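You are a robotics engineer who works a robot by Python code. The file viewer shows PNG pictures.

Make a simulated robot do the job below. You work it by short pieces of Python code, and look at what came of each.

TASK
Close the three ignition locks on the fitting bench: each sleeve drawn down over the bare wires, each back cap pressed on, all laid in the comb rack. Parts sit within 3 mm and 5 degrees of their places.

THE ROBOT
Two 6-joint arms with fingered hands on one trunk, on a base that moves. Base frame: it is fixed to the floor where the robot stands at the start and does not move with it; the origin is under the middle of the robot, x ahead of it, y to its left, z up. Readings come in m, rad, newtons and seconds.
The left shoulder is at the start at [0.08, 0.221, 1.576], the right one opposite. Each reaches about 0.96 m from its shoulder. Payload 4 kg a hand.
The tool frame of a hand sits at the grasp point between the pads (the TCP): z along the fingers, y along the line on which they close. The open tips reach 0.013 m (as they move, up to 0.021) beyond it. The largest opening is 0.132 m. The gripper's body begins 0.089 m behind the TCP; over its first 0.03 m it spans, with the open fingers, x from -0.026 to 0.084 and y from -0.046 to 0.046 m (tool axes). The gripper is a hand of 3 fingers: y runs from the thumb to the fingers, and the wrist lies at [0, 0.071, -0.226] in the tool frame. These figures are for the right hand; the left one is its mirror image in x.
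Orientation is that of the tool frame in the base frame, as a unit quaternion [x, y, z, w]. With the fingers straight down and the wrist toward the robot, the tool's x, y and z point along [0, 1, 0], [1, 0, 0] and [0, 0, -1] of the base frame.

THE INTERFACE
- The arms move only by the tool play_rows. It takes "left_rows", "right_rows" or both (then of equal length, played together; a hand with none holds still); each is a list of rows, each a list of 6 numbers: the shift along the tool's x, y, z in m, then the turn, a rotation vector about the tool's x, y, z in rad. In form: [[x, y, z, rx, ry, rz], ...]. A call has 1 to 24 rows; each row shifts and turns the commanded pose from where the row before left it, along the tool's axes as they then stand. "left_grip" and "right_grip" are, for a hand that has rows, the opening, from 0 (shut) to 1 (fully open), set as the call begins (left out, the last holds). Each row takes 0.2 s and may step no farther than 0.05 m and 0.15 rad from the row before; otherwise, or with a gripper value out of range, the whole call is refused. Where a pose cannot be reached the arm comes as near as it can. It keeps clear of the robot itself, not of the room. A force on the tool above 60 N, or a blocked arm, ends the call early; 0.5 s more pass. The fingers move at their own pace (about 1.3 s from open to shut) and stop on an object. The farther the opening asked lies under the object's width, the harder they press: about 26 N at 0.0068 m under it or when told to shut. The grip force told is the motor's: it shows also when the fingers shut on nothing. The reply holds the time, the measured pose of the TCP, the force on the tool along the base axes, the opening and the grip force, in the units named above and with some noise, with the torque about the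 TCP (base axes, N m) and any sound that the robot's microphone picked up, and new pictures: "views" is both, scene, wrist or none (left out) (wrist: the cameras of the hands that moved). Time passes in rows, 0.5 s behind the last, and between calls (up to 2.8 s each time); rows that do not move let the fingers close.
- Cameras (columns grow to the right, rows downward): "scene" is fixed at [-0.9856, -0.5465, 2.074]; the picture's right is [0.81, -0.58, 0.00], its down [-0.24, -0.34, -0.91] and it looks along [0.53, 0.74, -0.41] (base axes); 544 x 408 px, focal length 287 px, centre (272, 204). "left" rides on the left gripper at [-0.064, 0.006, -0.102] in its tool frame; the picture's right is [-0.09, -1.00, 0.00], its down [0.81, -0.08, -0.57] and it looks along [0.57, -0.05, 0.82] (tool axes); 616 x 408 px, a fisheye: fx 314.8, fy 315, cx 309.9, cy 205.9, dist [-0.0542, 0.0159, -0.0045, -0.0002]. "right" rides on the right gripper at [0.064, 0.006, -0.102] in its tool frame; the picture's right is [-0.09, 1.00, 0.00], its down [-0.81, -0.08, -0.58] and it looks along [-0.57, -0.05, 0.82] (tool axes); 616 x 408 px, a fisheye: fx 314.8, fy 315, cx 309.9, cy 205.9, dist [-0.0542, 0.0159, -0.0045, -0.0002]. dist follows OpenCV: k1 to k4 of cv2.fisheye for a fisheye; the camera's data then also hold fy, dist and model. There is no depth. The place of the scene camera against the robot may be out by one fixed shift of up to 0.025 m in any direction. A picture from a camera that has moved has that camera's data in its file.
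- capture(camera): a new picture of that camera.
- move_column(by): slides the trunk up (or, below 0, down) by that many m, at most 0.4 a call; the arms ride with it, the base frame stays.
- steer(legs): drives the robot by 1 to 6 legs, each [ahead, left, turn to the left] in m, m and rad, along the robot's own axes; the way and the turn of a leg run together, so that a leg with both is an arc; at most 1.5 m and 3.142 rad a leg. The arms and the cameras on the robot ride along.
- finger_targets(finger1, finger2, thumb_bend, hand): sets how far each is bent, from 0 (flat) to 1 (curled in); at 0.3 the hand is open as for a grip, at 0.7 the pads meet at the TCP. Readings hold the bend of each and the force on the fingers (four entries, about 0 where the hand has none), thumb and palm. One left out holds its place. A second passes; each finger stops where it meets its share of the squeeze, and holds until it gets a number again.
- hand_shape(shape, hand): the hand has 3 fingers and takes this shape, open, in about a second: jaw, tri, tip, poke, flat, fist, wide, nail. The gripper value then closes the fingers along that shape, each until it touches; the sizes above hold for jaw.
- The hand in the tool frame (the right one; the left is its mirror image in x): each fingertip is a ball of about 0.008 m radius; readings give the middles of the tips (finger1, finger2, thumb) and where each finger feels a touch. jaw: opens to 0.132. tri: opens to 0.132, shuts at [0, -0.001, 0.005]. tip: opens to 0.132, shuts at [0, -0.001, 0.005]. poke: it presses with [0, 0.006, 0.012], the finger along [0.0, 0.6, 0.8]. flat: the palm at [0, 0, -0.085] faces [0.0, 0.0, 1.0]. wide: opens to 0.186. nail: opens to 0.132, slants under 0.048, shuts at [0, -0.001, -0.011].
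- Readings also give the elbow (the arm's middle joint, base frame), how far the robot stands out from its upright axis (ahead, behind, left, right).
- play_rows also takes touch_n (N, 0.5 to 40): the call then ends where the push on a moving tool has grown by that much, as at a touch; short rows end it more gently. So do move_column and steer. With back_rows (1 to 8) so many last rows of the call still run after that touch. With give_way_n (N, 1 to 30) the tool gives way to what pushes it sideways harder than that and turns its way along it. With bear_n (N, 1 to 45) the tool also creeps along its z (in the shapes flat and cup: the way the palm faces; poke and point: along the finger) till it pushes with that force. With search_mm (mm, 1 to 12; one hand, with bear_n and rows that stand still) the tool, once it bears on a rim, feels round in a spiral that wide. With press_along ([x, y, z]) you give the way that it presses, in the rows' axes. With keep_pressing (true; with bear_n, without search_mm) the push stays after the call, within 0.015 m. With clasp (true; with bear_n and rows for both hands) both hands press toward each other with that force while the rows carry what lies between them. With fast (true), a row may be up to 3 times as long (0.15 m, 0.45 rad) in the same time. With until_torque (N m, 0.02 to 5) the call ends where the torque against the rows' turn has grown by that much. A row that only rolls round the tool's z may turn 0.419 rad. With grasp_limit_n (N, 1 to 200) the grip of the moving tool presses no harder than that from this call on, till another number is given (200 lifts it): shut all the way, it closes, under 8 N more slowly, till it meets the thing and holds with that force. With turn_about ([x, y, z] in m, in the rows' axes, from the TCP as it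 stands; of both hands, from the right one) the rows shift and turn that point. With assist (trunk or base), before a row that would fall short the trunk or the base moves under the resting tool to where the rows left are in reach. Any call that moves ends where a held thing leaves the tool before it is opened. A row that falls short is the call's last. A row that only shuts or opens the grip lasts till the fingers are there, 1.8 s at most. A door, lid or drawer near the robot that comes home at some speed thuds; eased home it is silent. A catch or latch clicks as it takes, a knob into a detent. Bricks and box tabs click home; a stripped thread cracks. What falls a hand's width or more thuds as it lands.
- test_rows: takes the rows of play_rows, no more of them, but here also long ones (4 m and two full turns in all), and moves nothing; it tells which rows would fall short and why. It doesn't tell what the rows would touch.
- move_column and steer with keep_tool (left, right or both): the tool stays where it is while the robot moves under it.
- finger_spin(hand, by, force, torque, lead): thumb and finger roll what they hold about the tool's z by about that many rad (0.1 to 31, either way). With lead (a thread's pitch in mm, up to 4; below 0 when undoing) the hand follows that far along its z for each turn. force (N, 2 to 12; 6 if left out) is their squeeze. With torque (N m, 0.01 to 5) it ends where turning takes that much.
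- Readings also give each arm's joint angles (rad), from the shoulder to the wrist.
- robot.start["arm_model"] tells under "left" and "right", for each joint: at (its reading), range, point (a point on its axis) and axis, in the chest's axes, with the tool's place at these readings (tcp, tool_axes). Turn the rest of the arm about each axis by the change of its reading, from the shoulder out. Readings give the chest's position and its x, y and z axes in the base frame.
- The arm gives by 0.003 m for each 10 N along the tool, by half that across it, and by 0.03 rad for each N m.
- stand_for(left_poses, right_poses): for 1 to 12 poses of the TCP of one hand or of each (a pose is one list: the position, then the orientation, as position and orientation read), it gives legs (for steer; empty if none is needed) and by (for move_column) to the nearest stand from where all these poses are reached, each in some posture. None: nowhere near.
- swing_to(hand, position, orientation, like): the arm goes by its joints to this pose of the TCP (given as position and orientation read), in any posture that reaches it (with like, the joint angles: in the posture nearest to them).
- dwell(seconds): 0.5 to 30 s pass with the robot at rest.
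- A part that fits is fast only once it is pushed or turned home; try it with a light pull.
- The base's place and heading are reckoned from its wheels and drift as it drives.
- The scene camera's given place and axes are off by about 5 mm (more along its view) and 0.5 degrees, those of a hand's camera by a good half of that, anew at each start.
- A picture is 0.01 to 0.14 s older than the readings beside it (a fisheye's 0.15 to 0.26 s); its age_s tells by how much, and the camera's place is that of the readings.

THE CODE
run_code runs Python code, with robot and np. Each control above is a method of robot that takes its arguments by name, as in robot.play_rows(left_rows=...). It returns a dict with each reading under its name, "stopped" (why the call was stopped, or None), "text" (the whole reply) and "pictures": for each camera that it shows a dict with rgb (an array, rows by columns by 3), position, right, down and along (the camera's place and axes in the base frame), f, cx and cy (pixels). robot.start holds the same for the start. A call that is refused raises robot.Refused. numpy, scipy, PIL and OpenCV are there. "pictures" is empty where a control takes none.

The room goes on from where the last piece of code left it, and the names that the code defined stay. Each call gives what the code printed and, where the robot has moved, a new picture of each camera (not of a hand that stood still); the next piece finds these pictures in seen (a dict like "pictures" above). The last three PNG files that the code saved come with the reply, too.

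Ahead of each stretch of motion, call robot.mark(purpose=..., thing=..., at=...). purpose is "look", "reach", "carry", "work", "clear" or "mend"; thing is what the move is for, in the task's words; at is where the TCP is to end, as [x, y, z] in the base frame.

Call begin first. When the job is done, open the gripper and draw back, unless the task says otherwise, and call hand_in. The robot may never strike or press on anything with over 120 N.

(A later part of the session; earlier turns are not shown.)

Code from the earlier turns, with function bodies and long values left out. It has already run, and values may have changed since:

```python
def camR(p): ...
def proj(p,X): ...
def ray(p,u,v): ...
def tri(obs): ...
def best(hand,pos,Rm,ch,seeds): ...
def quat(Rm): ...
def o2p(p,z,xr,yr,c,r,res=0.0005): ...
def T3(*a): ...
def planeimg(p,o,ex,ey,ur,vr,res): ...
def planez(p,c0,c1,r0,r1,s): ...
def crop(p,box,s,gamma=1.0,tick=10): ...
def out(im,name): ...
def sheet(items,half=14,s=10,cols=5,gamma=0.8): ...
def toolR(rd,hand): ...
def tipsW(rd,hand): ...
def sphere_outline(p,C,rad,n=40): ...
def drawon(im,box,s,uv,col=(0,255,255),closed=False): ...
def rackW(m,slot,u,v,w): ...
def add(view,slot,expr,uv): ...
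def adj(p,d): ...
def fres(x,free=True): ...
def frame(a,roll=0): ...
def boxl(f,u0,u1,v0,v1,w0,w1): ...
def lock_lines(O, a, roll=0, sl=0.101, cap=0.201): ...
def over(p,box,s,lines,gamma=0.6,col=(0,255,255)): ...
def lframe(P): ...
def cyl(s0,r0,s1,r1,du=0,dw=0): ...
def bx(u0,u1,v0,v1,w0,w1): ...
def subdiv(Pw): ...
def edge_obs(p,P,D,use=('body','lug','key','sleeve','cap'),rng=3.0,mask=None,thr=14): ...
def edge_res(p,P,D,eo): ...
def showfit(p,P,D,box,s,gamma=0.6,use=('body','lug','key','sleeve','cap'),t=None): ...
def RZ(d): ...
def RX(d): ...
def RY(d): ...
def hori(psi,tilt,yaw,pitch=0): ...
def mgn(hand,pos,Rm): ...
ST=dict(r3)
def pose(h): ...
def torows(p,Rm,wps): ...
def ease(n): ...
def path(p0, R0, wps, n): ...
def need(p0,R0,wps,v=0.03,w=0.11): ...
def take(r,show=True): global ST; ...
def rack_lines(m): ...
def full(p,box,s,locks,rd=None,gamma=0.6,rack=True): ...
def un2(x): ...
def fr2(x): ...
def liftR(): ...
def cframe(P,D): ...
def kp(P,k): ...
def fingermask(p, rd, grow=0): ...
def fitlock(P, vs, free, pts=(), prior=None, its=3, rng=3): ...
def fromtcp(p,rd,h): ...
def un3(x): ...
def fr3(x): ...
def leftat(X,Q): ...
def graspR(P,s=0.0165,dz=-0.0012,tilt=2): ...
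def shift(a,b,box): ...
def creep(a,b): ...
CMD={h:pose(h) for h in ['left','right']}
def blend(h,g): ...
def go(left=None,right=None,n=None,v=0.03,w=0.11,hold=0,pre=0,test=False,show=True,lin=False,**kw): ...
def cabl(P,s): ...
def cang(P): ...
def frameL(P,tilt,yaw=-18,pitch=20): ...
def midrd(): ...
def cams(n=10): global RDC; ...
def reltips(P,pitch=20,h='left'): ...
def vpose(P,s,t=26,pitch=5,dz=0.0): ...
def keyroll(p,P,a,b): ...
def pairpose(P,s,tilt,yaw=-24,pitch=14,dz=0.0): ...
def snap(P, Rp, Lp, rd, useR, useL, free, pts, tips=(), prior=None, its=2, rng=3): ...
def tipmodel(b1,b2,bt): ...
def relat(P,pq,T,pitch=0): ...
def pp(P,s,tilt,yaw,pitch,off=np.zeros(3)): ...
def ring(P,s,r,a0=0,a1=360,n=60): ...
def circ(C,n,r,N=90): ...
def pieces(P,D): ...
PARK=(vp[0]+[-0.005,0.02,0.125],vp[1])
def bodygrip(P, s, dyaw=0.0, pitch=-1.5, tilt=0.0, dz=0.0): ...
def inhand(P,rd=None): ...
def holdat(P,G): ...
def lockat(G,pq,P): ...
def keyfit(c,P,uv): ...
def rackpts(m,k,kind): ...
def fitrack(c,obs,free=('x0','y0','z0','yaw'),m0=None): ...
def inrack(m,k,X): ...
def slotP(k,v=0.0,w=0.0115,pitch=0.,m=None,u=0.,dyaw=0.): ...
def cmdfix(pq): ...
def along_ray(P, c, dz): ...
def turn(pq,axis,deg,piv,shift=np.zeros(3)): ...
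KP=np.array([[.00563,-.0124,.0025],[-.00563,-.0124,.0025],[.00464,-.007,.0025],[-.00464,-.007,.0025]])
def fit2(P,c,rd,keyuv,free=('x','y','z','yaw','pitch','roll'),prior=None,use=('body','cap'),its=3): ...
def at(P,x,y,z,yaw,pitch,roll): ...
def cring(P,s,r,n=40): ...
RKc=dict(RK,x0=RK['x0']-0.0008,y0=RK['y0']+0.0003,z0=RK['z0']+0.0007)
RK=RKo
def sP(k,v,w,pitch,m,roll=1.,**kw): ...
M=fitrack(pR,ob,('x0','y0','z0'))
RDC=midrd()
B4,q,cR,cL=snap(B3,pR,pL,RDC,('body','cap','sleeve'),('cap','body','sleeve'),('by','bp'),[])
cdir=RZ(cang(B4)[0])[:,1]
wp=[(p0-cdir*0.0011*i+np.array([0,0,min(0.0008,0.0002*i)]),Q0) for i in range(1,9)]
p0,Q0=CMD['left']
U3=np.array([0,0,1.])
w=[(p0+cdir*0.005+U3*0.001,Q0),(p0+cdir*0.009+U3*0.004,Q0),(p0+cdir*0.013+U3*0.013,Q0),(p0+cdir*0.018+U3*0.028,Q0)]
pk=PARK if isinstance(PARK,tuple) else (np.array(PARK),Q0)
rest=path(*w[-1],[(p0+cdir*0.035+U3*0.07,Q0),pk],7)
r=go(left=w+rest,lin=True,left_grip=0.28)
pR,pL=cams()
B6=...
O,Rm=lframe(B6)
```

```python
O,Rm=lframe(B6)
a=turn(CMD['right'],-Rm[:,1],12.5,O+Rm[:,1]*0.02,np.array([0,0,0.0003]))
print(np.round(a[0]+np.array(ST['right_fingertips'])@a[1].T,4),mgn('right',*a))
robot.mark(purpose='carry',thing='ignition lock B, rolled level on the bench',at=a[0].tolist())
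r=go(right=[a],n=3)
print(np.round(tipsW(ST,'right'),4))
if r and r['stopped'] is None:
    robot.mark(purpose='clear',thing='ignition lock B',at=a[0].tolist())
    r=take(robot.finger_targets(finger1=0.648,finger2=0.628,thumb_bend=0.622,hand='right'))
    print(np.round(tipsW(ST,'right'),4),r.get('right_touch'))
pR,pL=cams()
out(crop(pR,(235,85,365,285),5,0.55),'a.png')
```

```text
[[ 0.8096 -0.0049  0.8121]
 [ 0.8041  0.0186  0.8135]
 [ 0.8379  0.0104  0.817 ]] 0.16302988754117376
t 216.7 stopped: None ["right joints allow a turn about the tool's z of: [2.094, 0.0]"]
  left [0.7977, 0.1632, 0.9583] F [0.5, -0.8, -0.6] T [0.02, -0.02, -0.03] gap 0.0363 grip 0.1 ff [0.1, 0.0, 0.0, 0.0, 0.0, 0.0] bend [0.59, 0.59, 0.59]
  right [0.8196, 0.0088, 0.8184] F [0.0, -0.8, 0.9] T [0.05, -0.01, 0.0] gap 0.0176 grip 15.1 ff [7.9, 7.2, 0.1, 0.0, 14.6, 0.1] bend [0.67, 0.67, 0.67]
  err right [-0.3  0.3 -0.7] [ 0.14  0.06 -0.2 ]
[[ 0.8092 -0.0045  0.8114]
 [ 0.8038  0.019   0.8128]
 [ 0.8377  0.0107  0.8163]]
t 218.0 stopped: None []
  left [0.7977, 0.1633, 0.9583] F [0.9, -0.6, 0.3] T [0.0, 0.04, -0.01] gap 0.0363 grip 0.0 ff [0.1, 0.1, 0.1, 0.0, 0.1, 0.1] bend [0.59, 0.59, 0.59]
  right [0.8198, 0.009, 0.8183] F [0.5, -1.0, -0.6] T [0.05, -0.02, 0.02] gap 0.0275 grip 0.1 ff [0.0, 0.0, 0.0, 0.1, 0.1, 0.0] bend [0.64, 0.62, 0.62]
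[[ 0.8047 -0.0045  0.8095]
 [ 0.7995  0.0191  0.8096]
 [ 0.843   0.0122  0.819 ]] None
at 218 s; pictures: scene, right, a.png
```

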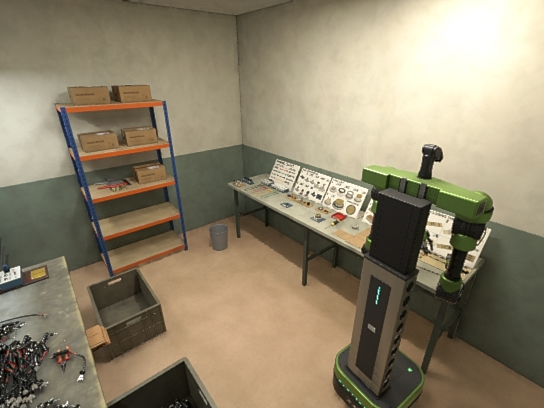

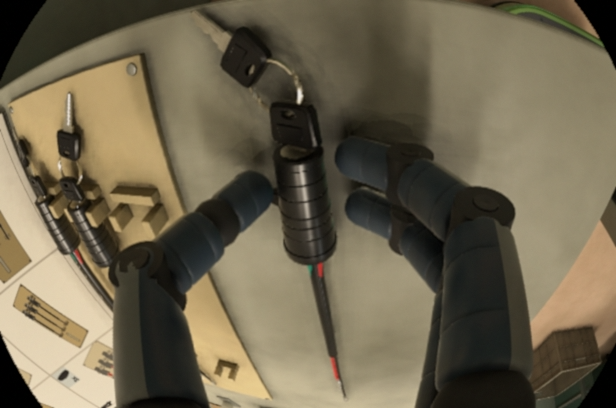

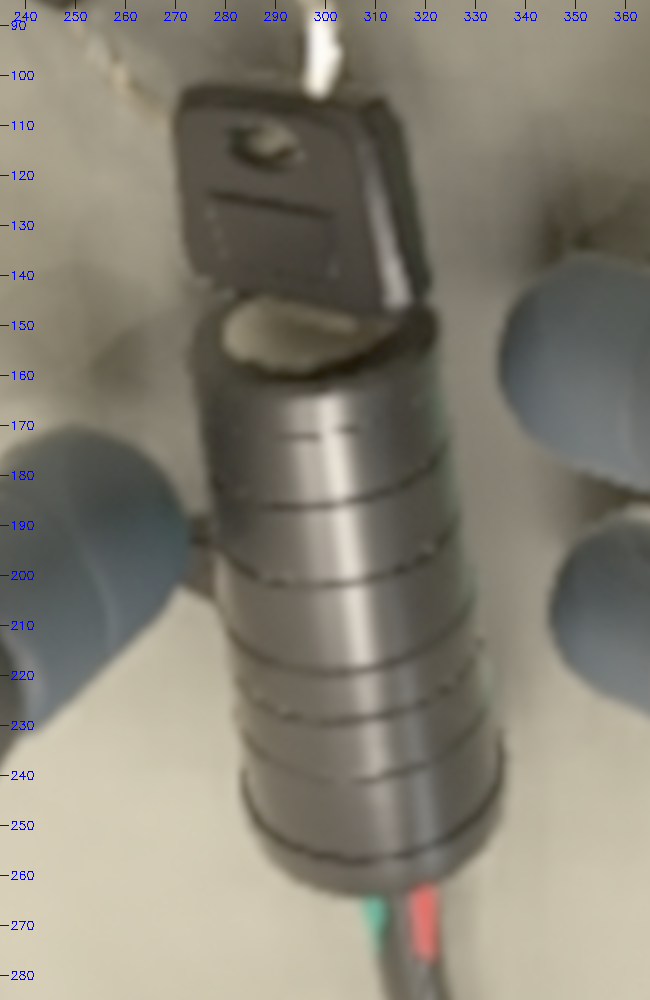

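```python
out(crop(pR,(260,95,330,165),12,0.45),'a.png')
B7=fit2(dict(B6,x=B6['x']+0.001,z=0.8135,roll=np.radians(-22)),pR,RDC,[(276.4,123.2),(301.5,128.2),(280.5,137.3),(302,141.5)],free=('x','y','z','yaw','pitch','roll'),prior={'z':0.001,'pitch':0.02,'roll':0.3})
O,Rm=lframe(B7); print(np.round((tipsW(RDC,'right')-O)@RZ(np.degrees(B7['yaw']))*1000,1),np.round(tipsW(RDC,'right'),4))
out(full(pR,(200,80,420,400),3,[B7],RDC),'b.png')
out(full(pL,(250,80,350,180),8,[B7],RDC),'c.png')
```

```text
{'x': 0.8257, 'y': -0.0057, 'z': 0.8143, 'yaw': 6.9, 'pitch': -1.4, 'roll': -23.2} rms 0.35
[[-20.7   3.4  -4.4]
 [-23.1  27.5  -4.4]
 [ 19.3  15.4   5. ]] [[ 0.8047 -0.0048  0.8098]
 [ 0.7995  0.0189  0.8099]
 [ 0.843   0.012   0.8193]]
at 218 s; pictures: a.png, b.png, c.png
```

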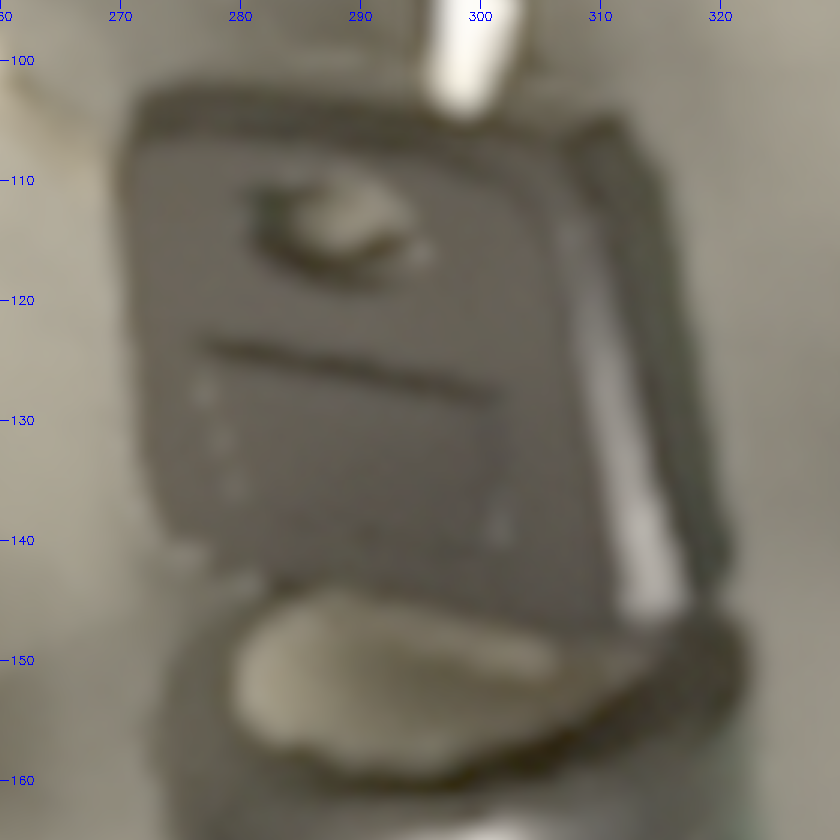

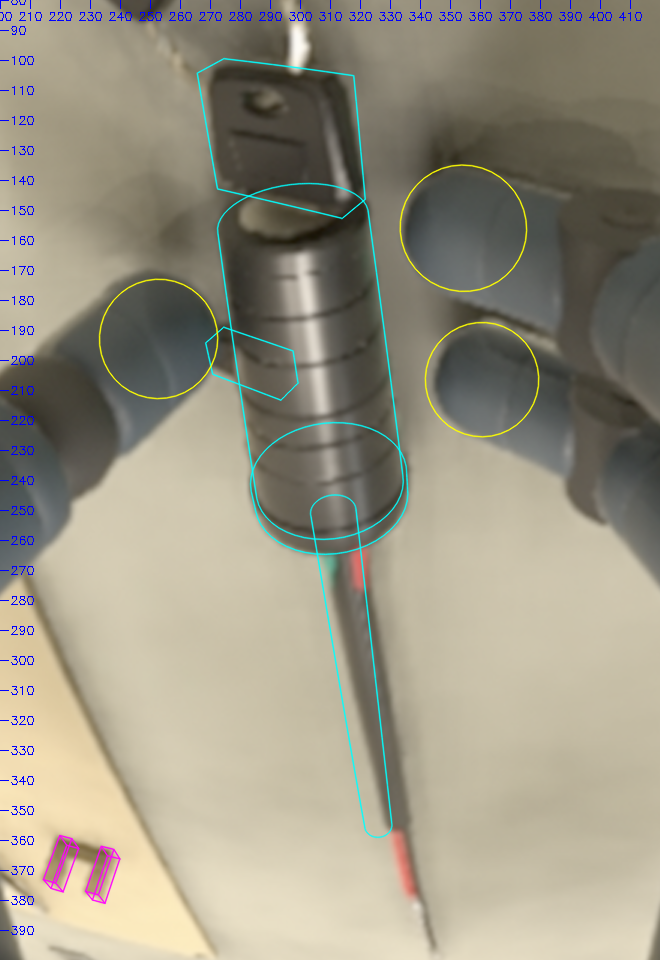

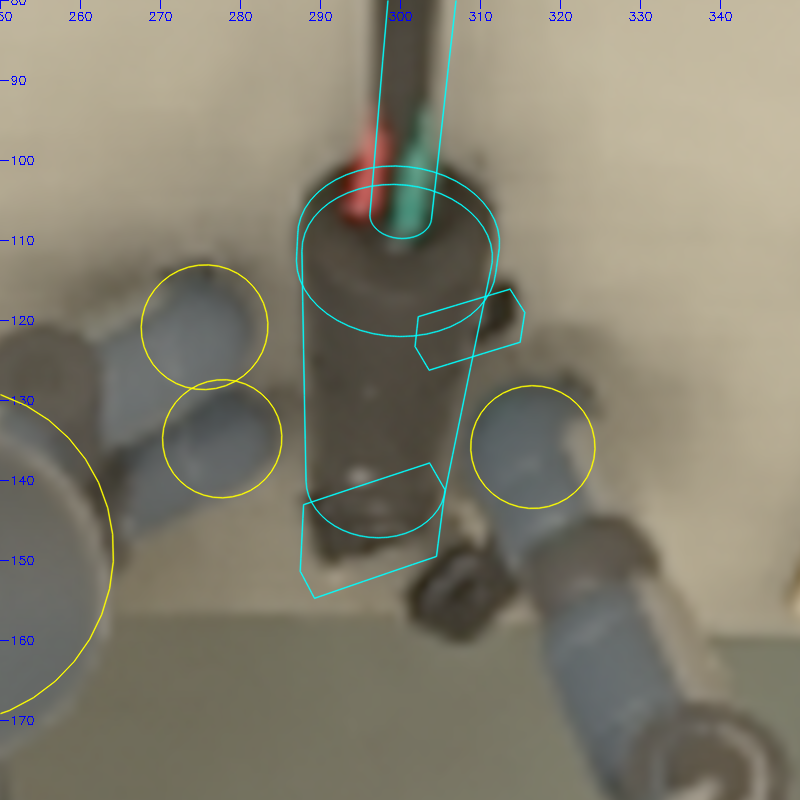

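```python
B8=dict(B7,z=0.8137,pitch=np.radians(-0.5))
for dy in (1,3,5):
    for pt in (0,-4,-8,-12):
        a=bodygrip(B8,0.0372,dy,pt,0,0.001); print(dy,pt,round(mgn('right',*a),3),end=' | ')
    print()
for pt in (0,5,10):
    a=bodygrip(slotP(0),0.0372,2,pt,0,0.001); print('rack',pt,round(mgn('right',*a),3))
```

```text
1 0 0.156 | 1 -4 0.132 | 1 -8 0.113 | 1 -12 0.097 | 
3 0 0.108 | 3 -4 0.088 | 3 -8 0.072 | 3 -12 0.058 | 
5 0 0.06 | 5 -4 0.044 | 5 -8 0.031 | 5 -12 0.02 | 
rack 0 0.214
rack 5 0.252
rack 10 0.303
at 218 s; pictures: none, as the robot has not moved
```

```python
lat=RZ(np.degrees(B8['yaw']))[:,0]
def bg(P,s,dy,pt,dz,o):
    a=bodygrip(P,s,dy,pt,0,dz); return a[0]+RZ(np.degrees(P['yaw']))[:,0]*o,a[1]
w=[bg(B8,0.0155,0,5,0.0022,-0.001),bg(B8,0.0165,0.5,0,0.004,-0.0008),bg(B8,0.024,1,-3,0.0045,-0.001),bg(B8,0.033,1.6,-5,0.004,-0.002),bg(B8,0.0375,2,-6,0.0022,-0.003),bg(B8,0.0378,2,-6,0.0012,-0.0033)]
print(np.round(np.array(torows(*CMD['right'],w)),4))
robot.mark(purpose='reach',thing='ignition lock B, at its back',at=w[-1][0].tolist())
r=go(right=w,lin=True,right_grip=0.32)
pR,pL=cams()
O,Rm=lframe(B8); print(np.round((tipsW(RDC,'right')-O)@RZ(np.degrees(B8['yaw']))*1000,1),np.round(tipsW(RDC,'right'),4),np.round(proj(pR,O+KP@Rm.T),1))
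out(crop(pR,(240,30,380,230),5,0.5),'a.png')
out(full(pR,(200,30,420,330),3,[B8],RDC),'b.png')
```

```text
[[-0.0007 -0.0025 -0.0013 -0.1093  0.0461  0.0026]
 [-0.001  -0.0008 -0.0018 -0.0873 -0.0004 -0.0087]
 [-0.0075 -0.0001 -0.0005 -0.0524  0.0002 -0.0087]
 [-0.009   0.0006  0.0006 -0.0349  0.0007 -0.0104]
 [-0.0045  0.0006  0.0019 -0.0175  0.0007 -0.0069]
 [-0.0003  0.0002  0.001   0.      0.      0.    ]]
t 219.5 stopped: None ["right joints allow a turn about the tool's z of: [1.745, 0.0]"]
  left [0.7977, 0.1634, 0.9583] F [0.5, -0.2, -0.1] T [0.03, -0.02, 0.01] gap 0.0363 grip 0.0 ff [0.0, 0.0, 0.0, 0.0, 0.0, 0.0] bend [0.59, 0.59, 0.59]
  right [0.819, 0.0319, 0.8199] F [0.3, 0.0, -0.6] T [0.01, 0.01, 0.02] gap 0.0421 grip 0.1 ff [0.1, 0.1, 0.1, 0.0, 0.0, 0.0] bend [0.57, 0.57, 0.57]
  err right [1.1 0.4 0.3] [-0.09 -0.07  0.02]
[[-31.6  25.    2.4]
 [-32.2  48.8   4.2]
 [ 26.4  39.1  -1. ]] [[0.7914 0.0153 0.8161]
 [0.7879 0.0388 0.8179]
 [0.8472 0.0363 0.8127]] [[273.3  60.7]
 [305.2  59.6]
 [277.4  75.5]
 [303.3  75.1]]
at 219 s; pictures: scene, right, a.png, b.png
```

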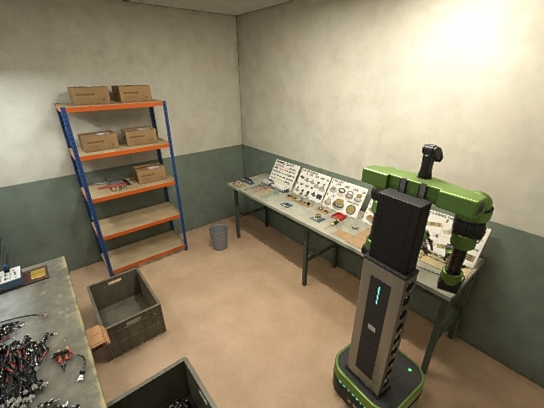

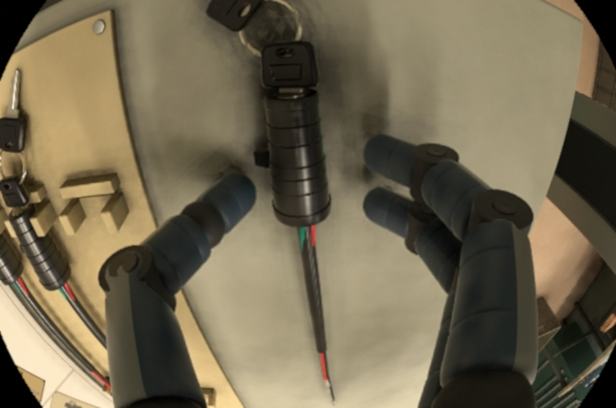

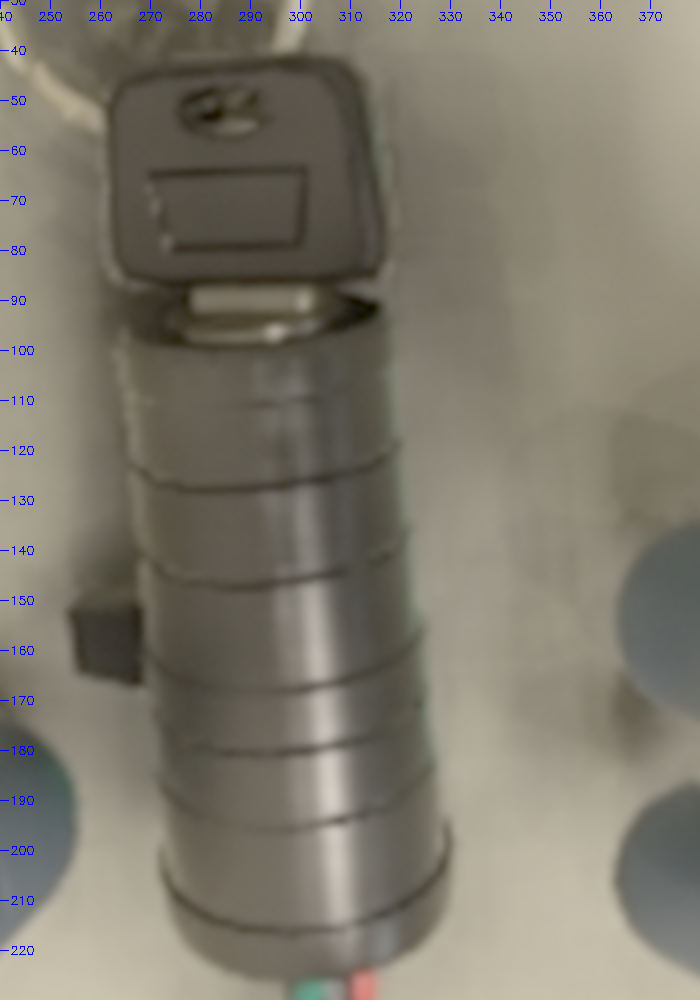

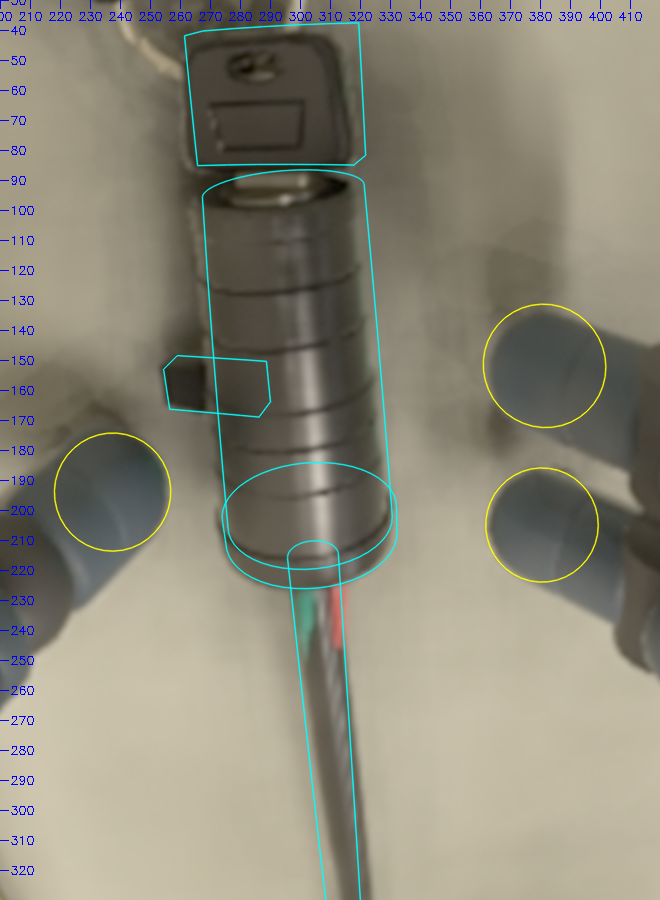

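```python
B9=fit2(B8,pR,RDC,[(269.6,64.8),(301.2,63.6),(273.6,79.8),(299.8,78.8)],free=('x','y','z','yaw','pitch','roll'),prior={'z':0.0007,'pitch':0.015,'roll':0.3})
O,Rm=lframe(B9); print(np.round((tipsW(RDC,'right')-O)@RZ(np.degrees(B9['yaw']))*1000,1),np.round(tipsW(RDC,'right'),4))
print(np.round((np.array(RDC['right_position'])+tipmodel(0.67,0.665,0.665)*np.array([-1,1,1])@toolR(RDC,'right').T-O)@RZ(np.degrees(B9['yaw']))*1000,1))
out(full(pR,(200,30,420,330),3,[B9],RDC),'b.png')
```

```text
{'x': 0.8269, 'y': -0.0044, 'z': 0.8133, 'yaw': 7.7, 'pitch': -1.6, 'roll': -21.7} rms 0.31
[[-32.6  24.2   2.9]
 [-32.8  48.    4.6]
 [ 25.6  37.6  -0.5]] [[0.7914 0.0153 0.8161]
 [0.7879 0.0388 0.8179]
 [0.8472 0.0363 0.8127]]
[[-16.6  24.8   2.2]
 [-17.9  48.6   2.5]
 [ 10.9  37.2   1. ]]
at 219 s; pictures: b.png
```

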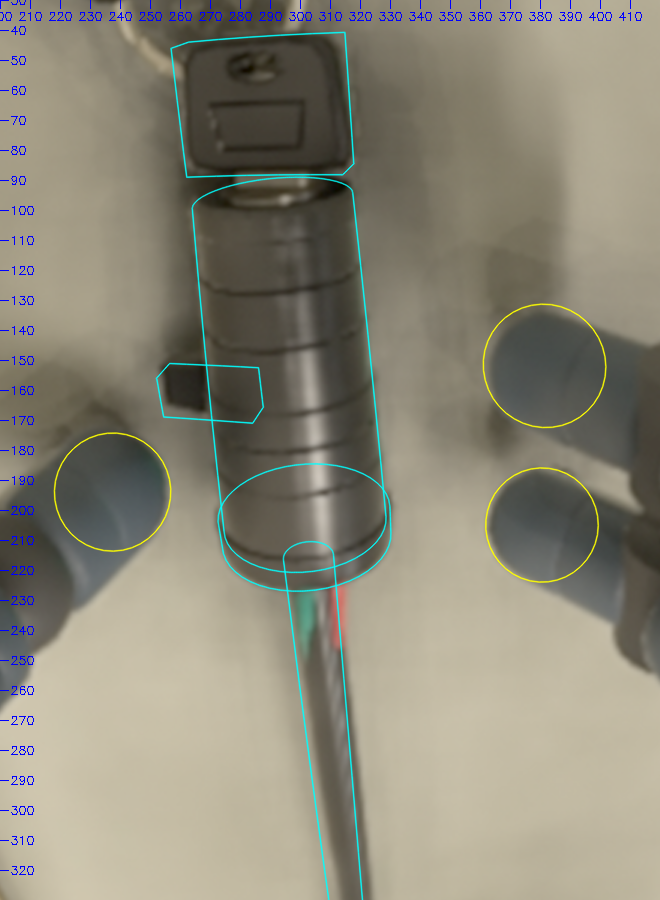

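```python
a=(CMD['right'][0]+np.array([0,0.0002,-0.001]),CMD['right'][1])
r=go(right=[a],lin=True,right_grip=0.26,show=False)
print(r['stopped'],np.round(tipsW(ST,'right'),4))
r=take(robot.finger_targets(finger1=0.75,finger2=0.75,thumb_bend=0.75,hand='right'))
print(r.get('right_touch'),np.round(tipsW(ST,'right'),4))
pR,pL=cams()
out(crop(pR,(240,30,380,230),5,0.5),'a.png')
```

```text
None [[0.8003 0.0162 0.8178]
 [0.7947 0.0394 0.8172]
 [0.8363 0.0334 0.815 ]]
t 221.4 stopped: None []
  left [0.7977, 0.1634, 0.9583] F [-0.8, -0.4, -0.5] T [0.05, 0.03, 0.02] gap 0.0363 grip 0.1 ff [0.0, 0.0, 0.1, 0.2, 0.0, 0.1] bend [0.59, 0.59, 0.59]
  right [0.8177, 0.0316, 0.818] F [0.2, -0.5, 2.0] T [0.0, -0.06, -0.03] gap 0.0207 grip 14.3 ff [7.0, 7.0, 0.1, 0.1, 14.4, 0.1] bend [0.66, 0.66, 0.67]
[[0.0119, 0.0111, 0.0052], [-0.0106, 0.0101, 0.004], [-0.0003, -0.0119, 0.0067]] [[0.805  0.0176 0.8157]
 [0.8007 0.0411 0.8156]
 [0.8348 0.0348 0.8098]]
at 221 s; pictures: scene, right, a.png
```

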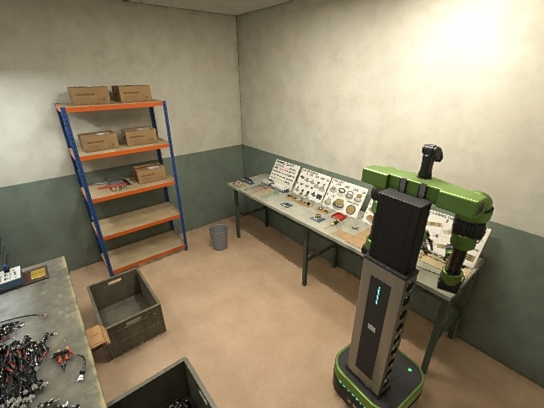

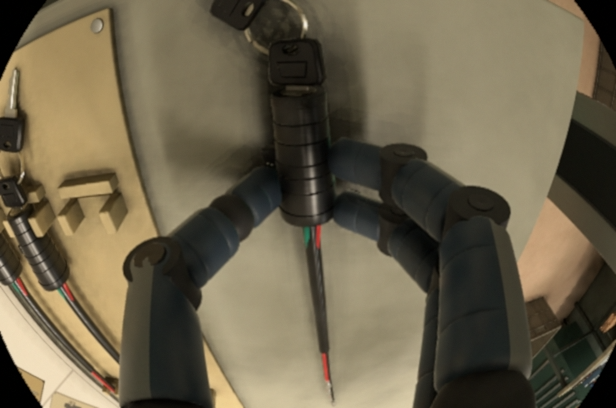

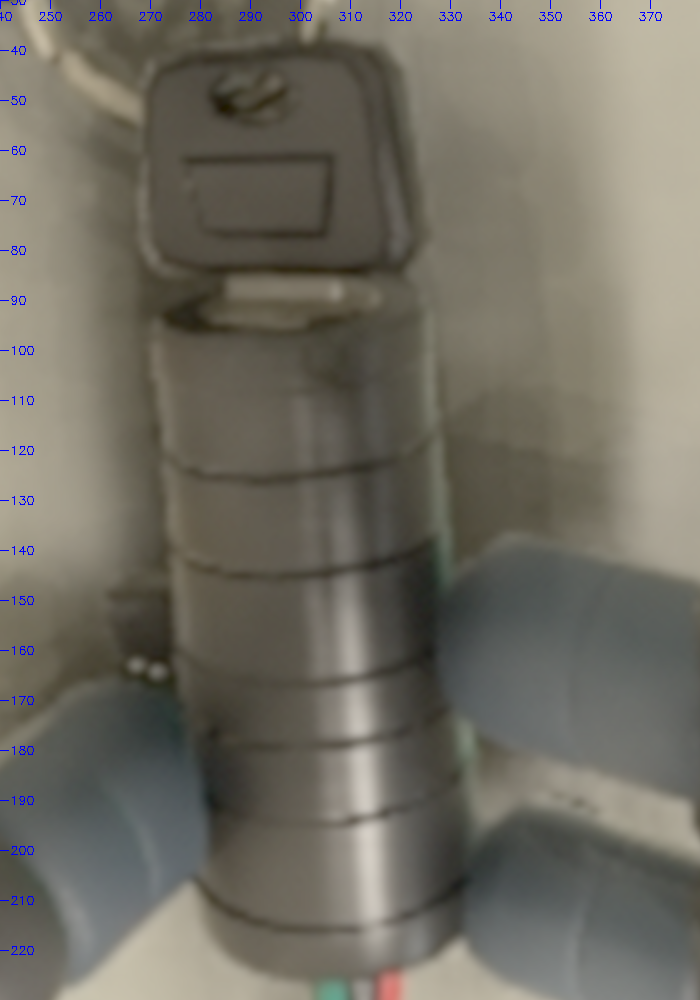

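```python
B10=fit2(dict(B9,x=B9['x']-0.003),pR,RDC,[(276.4,62.0),(306.8,61.2),(280.4,76.6),(305.2,76.6)],free=('x','y','z','yaw','pitch','roll'),prior={'z':0.0007,'pitch':0.015,'roll':0.3})
O,Rm=lframe(B10); print(np.round((tipsW(RDC,'right')-O)@RZ(np.degrees(B10['yaw']))*1000,1),np.round(tipsW(RDC,'right'),4))
out(full(pR,(200,30,420,330),3,[B10],RDC),'b.png')
G=inhand(B10)
for rl in (0,-4,-8,-12):
    P=sP(0,0.0,0.0115,0,M,roll=rl); a=holdat(P,G)
    print(rl,round(mgn('right',*a),3),[inrack(M,0,X).tolist() for X in a[0]+np.array(ST['right_fingertips'])@a[1].T])
```

```text
{'x': 0.8239, 'y': -0.0056, 'z': 0.8131, 'yaw': 8.0, 'pitch': -1.2, 'roll': -30.1} rms 0.17
[[-15.3  25.5   3. ]
 [-16.3  49.4   2.9]
 [ 16.6  38.5  -3. ]] [[0.8052 0.0175 0.8161]
 [0.8009 0.0411 0.816 ]
 [0.835  0.0348 0.8101]]
0 0.603 [[-15.0, 25.4, 6.9], [-16.1, 49.3, 6.8], [15.4, 38.5, 17.9]]
-4 0.494 [[-15.3, 25.4, 7.9], [-16.3, 49.3, 7.9], [15.8, 38.5, 16.8]]
-8 0.412 [[-15.5, 25.4, 9.0], [-16.6, 49.3, 9.0], [16.2, 38.5, 15.7]]
-12 0.349 [[-15.6, 25.4, 10.1], [-16.7, 49.3, 10.2], [16.4, 38.5, 14.6]]
at 221 s; pictures: b.png
```

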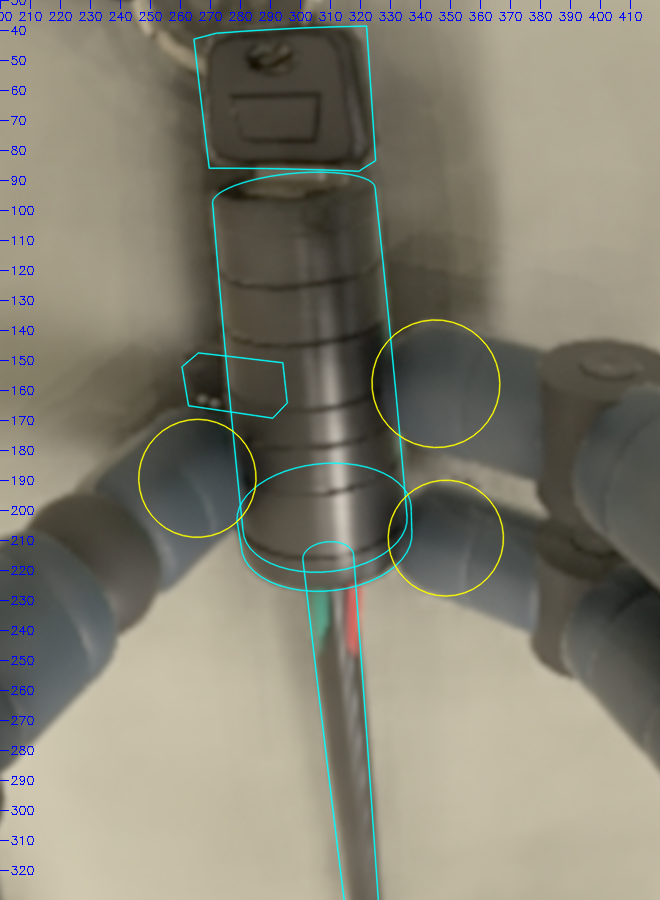

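```python
G=inhand(B10)
x,y=B10['x'],B10['y']
Ps=[at(B10,x,y,0.833,8,4,-26),at(B10,x+0.022,y+0.004,0.872,7,11,-17),sP(0,-0.012,0.066,12,RKc,roll=-12),sP(0,0.004,0.032,13,RKc,roll=-12)]
w=[cmdfix(holdat(P,G)) for P in Ps]
for a in w: print(np.round(a[0],4),round(mgn('right',*a),3))
robot.mark(purpose='carry',thing='ignition lock B, to the comb rack',at=w[-1][0].tolist())
r=go(right=w,n=18,hold=1)
print(r.get('right_touch'))
pR,pL=cams()
Bn=lockat(G,(np.array(RDC['right_position']),toolR(RDC,'right')),B10)
out(full(pR,(180,20,440,408),2.5,[Bn],RDC),'b.png')
out(full(pL,(300,0,616,240),3,[Bn],RDC),'c.png')
```

```text
[0.8177 0.0309 0.842 ] 0.073
[0.8396 0.0336 0.8851] 0.078
[0.9144 0.0568 0.8866] 0.186
[0.9133 0.0725 0.8533] 0.234
t 225.4 stopped: None ["right joints allow a turn about the tool's z of: [2.443, 0.0]"]
  left [0.7978, 0.1635, 0.9583] F [0.4, -1.2, -0.5] T [0.02, -0.02, 0.03] gap 0.0363 grip 0.0 ff [0.1, 0.1, 0.0, 0.1, 0.1, 0.0] bend [0.59, 0.59, 0.59]
  right [0.9137, 0.0731, 0.8546] F [0.5, -0.5, -1.4] T [-0.02, -0.02, 0.04] gap 0.0207 grip 14.2 ff [7.2, 7.2, 0.0, 0.0, 14.0, 0.0] bend [0.66, 0.66, 0.67]
  err right [0.4 0.6 1.3] [-0.22  0.1   0.04]
[[0.0127, 0.0101, 0.0056], [-0.0105, 0.0102, 0.005], [-0.0004, -0.0116, 0.007]]
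at 225 s; pictures: scene, right, b.png, c.png
```

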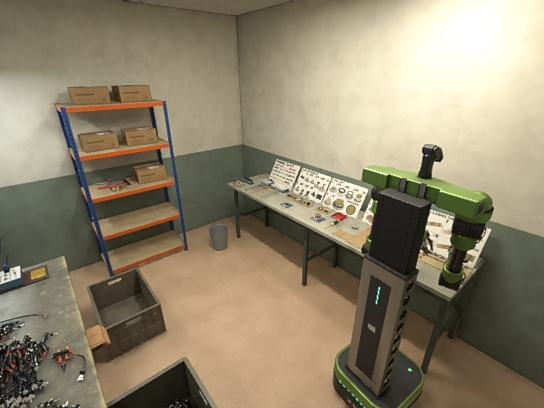

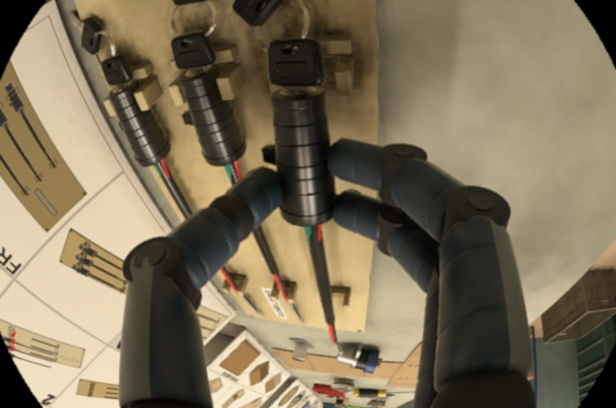

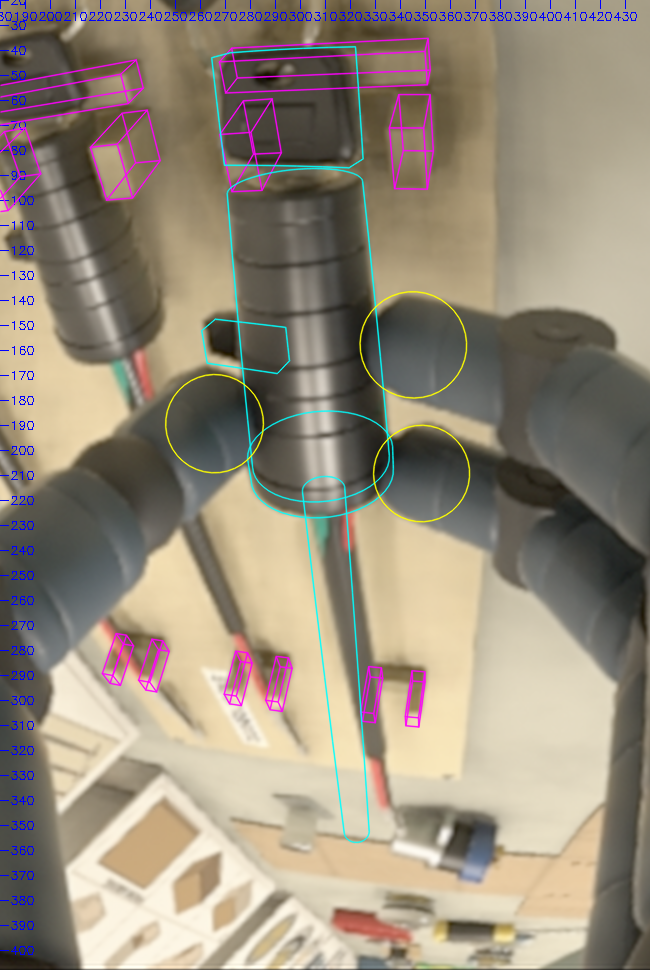

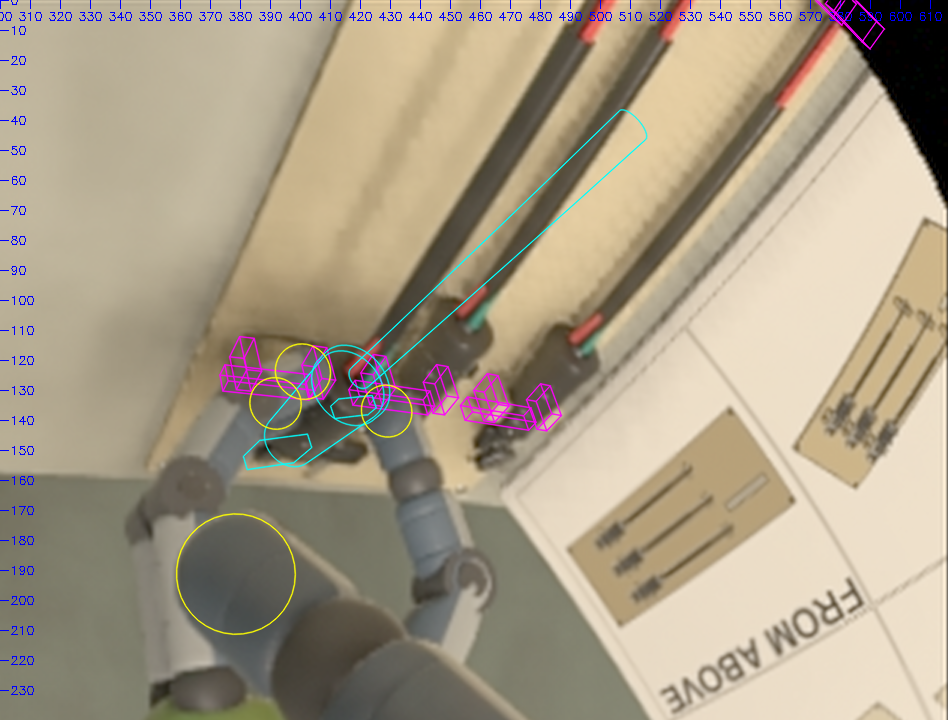

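```python
out(crop(pR,(150,0,380,120),4,0.6),'a.png')
out(crop(pR,(300,270,370,370),9,0.7),'b.png')
out(crop(pL,(440,0,616,80),5,0.7),'c.png')
for kind in ('stop','post','fork'): print(kind,np.round(proj(pR,np.array(rackpts(RK,0,kind))),1).tolist())
print('post1',np.round(proj(pR,np.array(rackpts(RK,1,'post'))),1).tolist(),'stop1',np.round(proj(pR,np.array(rackpts(RK,1,'stop'))),1).tolist())
```

```text
stop [[267.6, 44.6], [349.8, 40.4], [270.1, 57.0], [350.7, 53.7]]
post [[267.7, 73.6], [280.2, 72.8], [335.6, 71.0], [349.3, 71.0]]
fork [[324.1, 304.6], [329.3, 305.2], [341.9, 306.5], [347.2, 306.9]]
post1 [[167.3, 86.2], [175.8, 84.7], [216.0, 78.8], [226.7, 77.5]] stop1 [[167.7, 61.0], [228.1, 49.5], [171.3, 71.2], [231.2, 61.2]]
at 225 s; pictures: a.png, b.png, c.png
```

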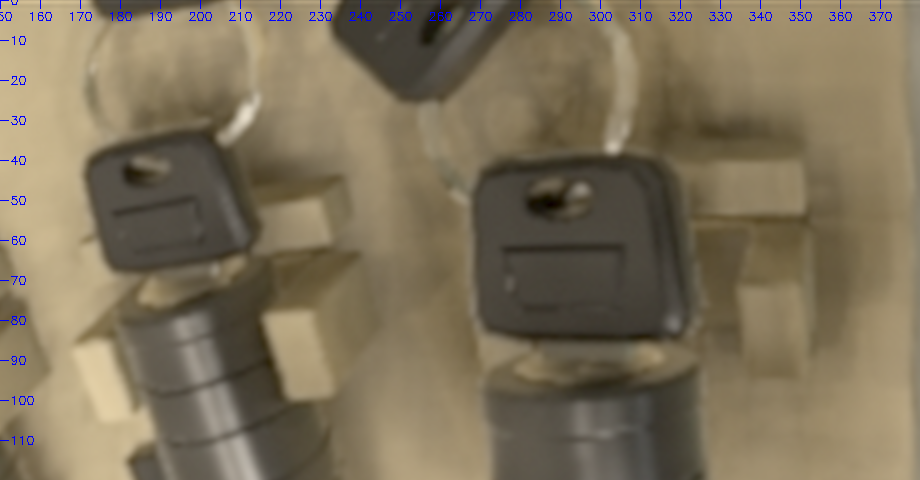

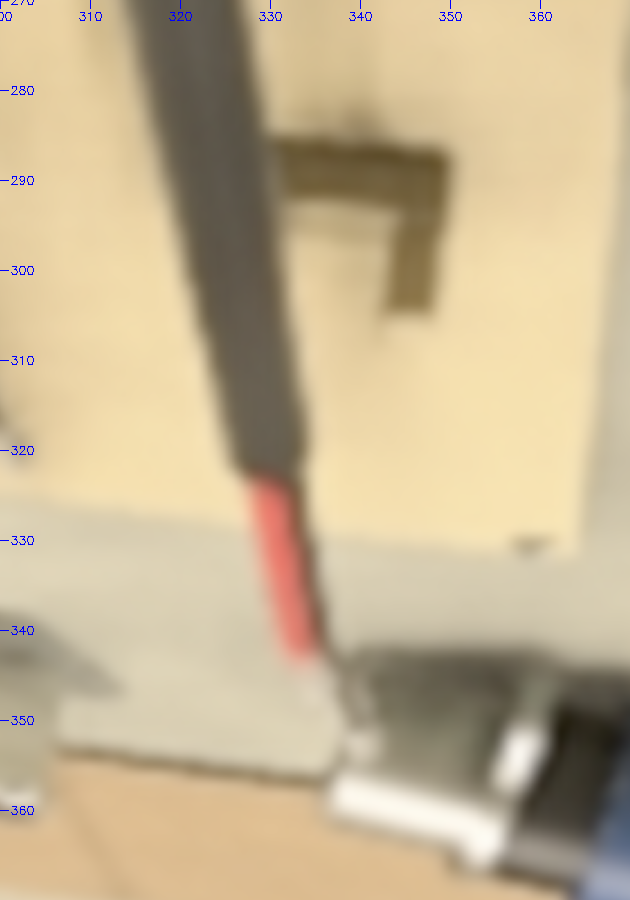

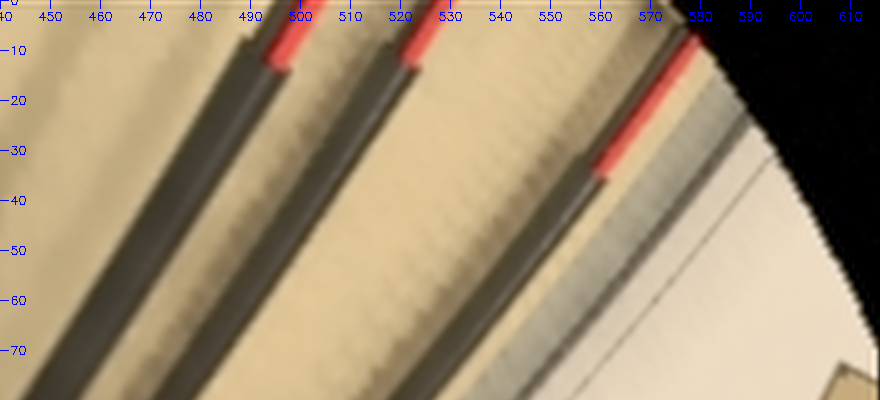

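```python
M=fitrack(pR,[(0,'stop',[None,(350.3,39.8),None,(351.2,53.8)]),(0,'post',[None,None,(335.2,70.6),(349.6,70.4)]),(0,'fork',[None,None,(342.7,304.8),(348,305.2)]),(1,'post',[(168.3,86),None,(215.6,77.6),(227,76.4)]),(1,'stop',[None,(229.8,49),None,(232.6,61.5)])])
B11=fit2(Bn,pR,RDC,[(275.8,61.6),(306.2,61.2),(279.8,76.4),(304.6,76.6)],free=('x','y','z','yaw','pitch','roll'),prior={'x':0.001,'y':0.001,'z':0.0007,'pitch':0.02,'roll':0.1})
O,Rm=lframe(B11); print('front',inrack(M,0,O),'rear',inrack(M,0,O+Rm[:,1]*0.047),'yaw',np.degrees(M['yaw']))
X,e=tri([(pR,329.8,321.5),(pL,493,10.5)]); print('sleeve end',inrack(M,0,X),e)
for u,v in [(329.8,321.5),(334.3,342.5)]:
    d=ray(pR,u,v); print([inrack(M,0,np.array(pR['position'])+d*t).tolist() for t in (0.24,0.26,0.28,0.30,0.32)])
```

```text
{'x0': np.float64(0.05), 'y0': np.float64(0.3), 'z0': np.float64(-1.09), 'yaw': np.float64(0.1)} rms 0.53
{'x': 0.9188, 'y': 0.0379, 'z': 0.84, 'yaw': 4.2, 'pitch': 12.8, 'roll': -12.6} rms 0.25
front [-0.2  4.5 34.7] rear [-0.2 50.3 45.1] yaw 4.203653273103014
sleeve end [ -1.1 183.7  48.3] [array([ 0.1, -0. ]), array([0.1, 0.1])]
[[-1.6, 178.3, 50.2], [0.6, 197.0, 43.7], [2.8, 215.8, 37.1], [5.0, 234.6, 30.6], [7.2, 253.3, 24.0]]
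[[-7.1, 183.5, 65.2], [-5.3, 202.7, 59.9], [-3.6, 221.9, 54.6], [-1.8, 241.1, 49.3], [-0.1, 260.3, 44.0]]
at 225 s; pictures: none, as the robot has not moved
```

```python
G=inhand(B11)
Ps=[sP(0,0.0035,0.024,6,M,roll=-12,dyaw=-0.25),sP(0,0.0028,0.0120,0.5,M,roll=-12,dyaw=-0.25)]
w=[cmdfix(holdat(P,G)) for P in Ps]
print([inrack(M,0,X).tolist() for X in holdat(Ps[-1],G)[0]+np.array(ST['right_fingertips'])@holdat(Ps[-1],G)[1].T])
robot.mark(purpose='carry',thing='ignition lock B, into the comb rack',at=w[-1][0].tolist())
r=go(right=w,n=8,touch_n=2.5)
print(r.get('right_touch'),[inrack(M,0,X).tolist() for X in tipsW(ST,'right')])
pR,pL=cams()
Bn=lockat(G,(np.array(RDC['right_position']),toolR(RDC,'right')),B11); O,Rm=lframe(Bn); print(inrack(M,0,O),inrack(M,0,O+Rm[:,1]*0.047))
out(crop(pR,(230,20,390,240),4,0.55),'a.png')
out(crop(pR,(290,280,370,400),7,0.7),'b.png')
out(crop(pL,(340,60,480,180),6,0.6),'c.png')
```

```text
[[-15.6, 28.3, 11.1], [-16.6, 52.2, 11.4], [16.5, 41.2, 16.0]]
t 227.9 stopped: stopped in row 8 (right hand): the force on the tool changed by as much as was asked; the commanded pose now lies on the row's line, as far along as the tool got ["right joints allow a turn about the tool's z of: [5.76, -0.175]", "stopped in row 8 (right hand): the force on the tool changed by as much as was asked; the commanded pose now lies on the row's line, as far along as the tool got"]
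  left [0.7977, 0.1636, 0.9582] F [-0.4, -0.3, -0.2] T [-0.02, -0.02, -0.01] gap 0.0363 grip 0.1 ff [0.1, 0.0, 0.0, 0.0, 0.0, 0.0] bend [0.59, 0.59, 0.59]
  right [0.9119, 0.0716, 0.8253] F [0.1, 0.8, 1.7] T [-0.02, 0.02, 0.0] gap 0.0203 grip 15.2 ff [8.4, 6.9, 0.0, 0.1, 15.1, 0.1] bend [0.67, 0.66, 0.66]
  err right [-1.7 -1.6  2.3] [ 0.48 -0.04  0.33]
[[0.0119, 0.0098, 0.0047], [-0.0109, 0.0103, 0.0039], [-0.0004, -0.0127, 0.0069]] [[-18.4, 26.8, 13.1], [-18.6, 50.5, 13.3], [15.5, 38.0, 19.2]]
[-1.8  1.2 13.4] [-1.9 48.2 14.3]
at 228 s; pictures: scene, right, a.png, b.png, c.png
```

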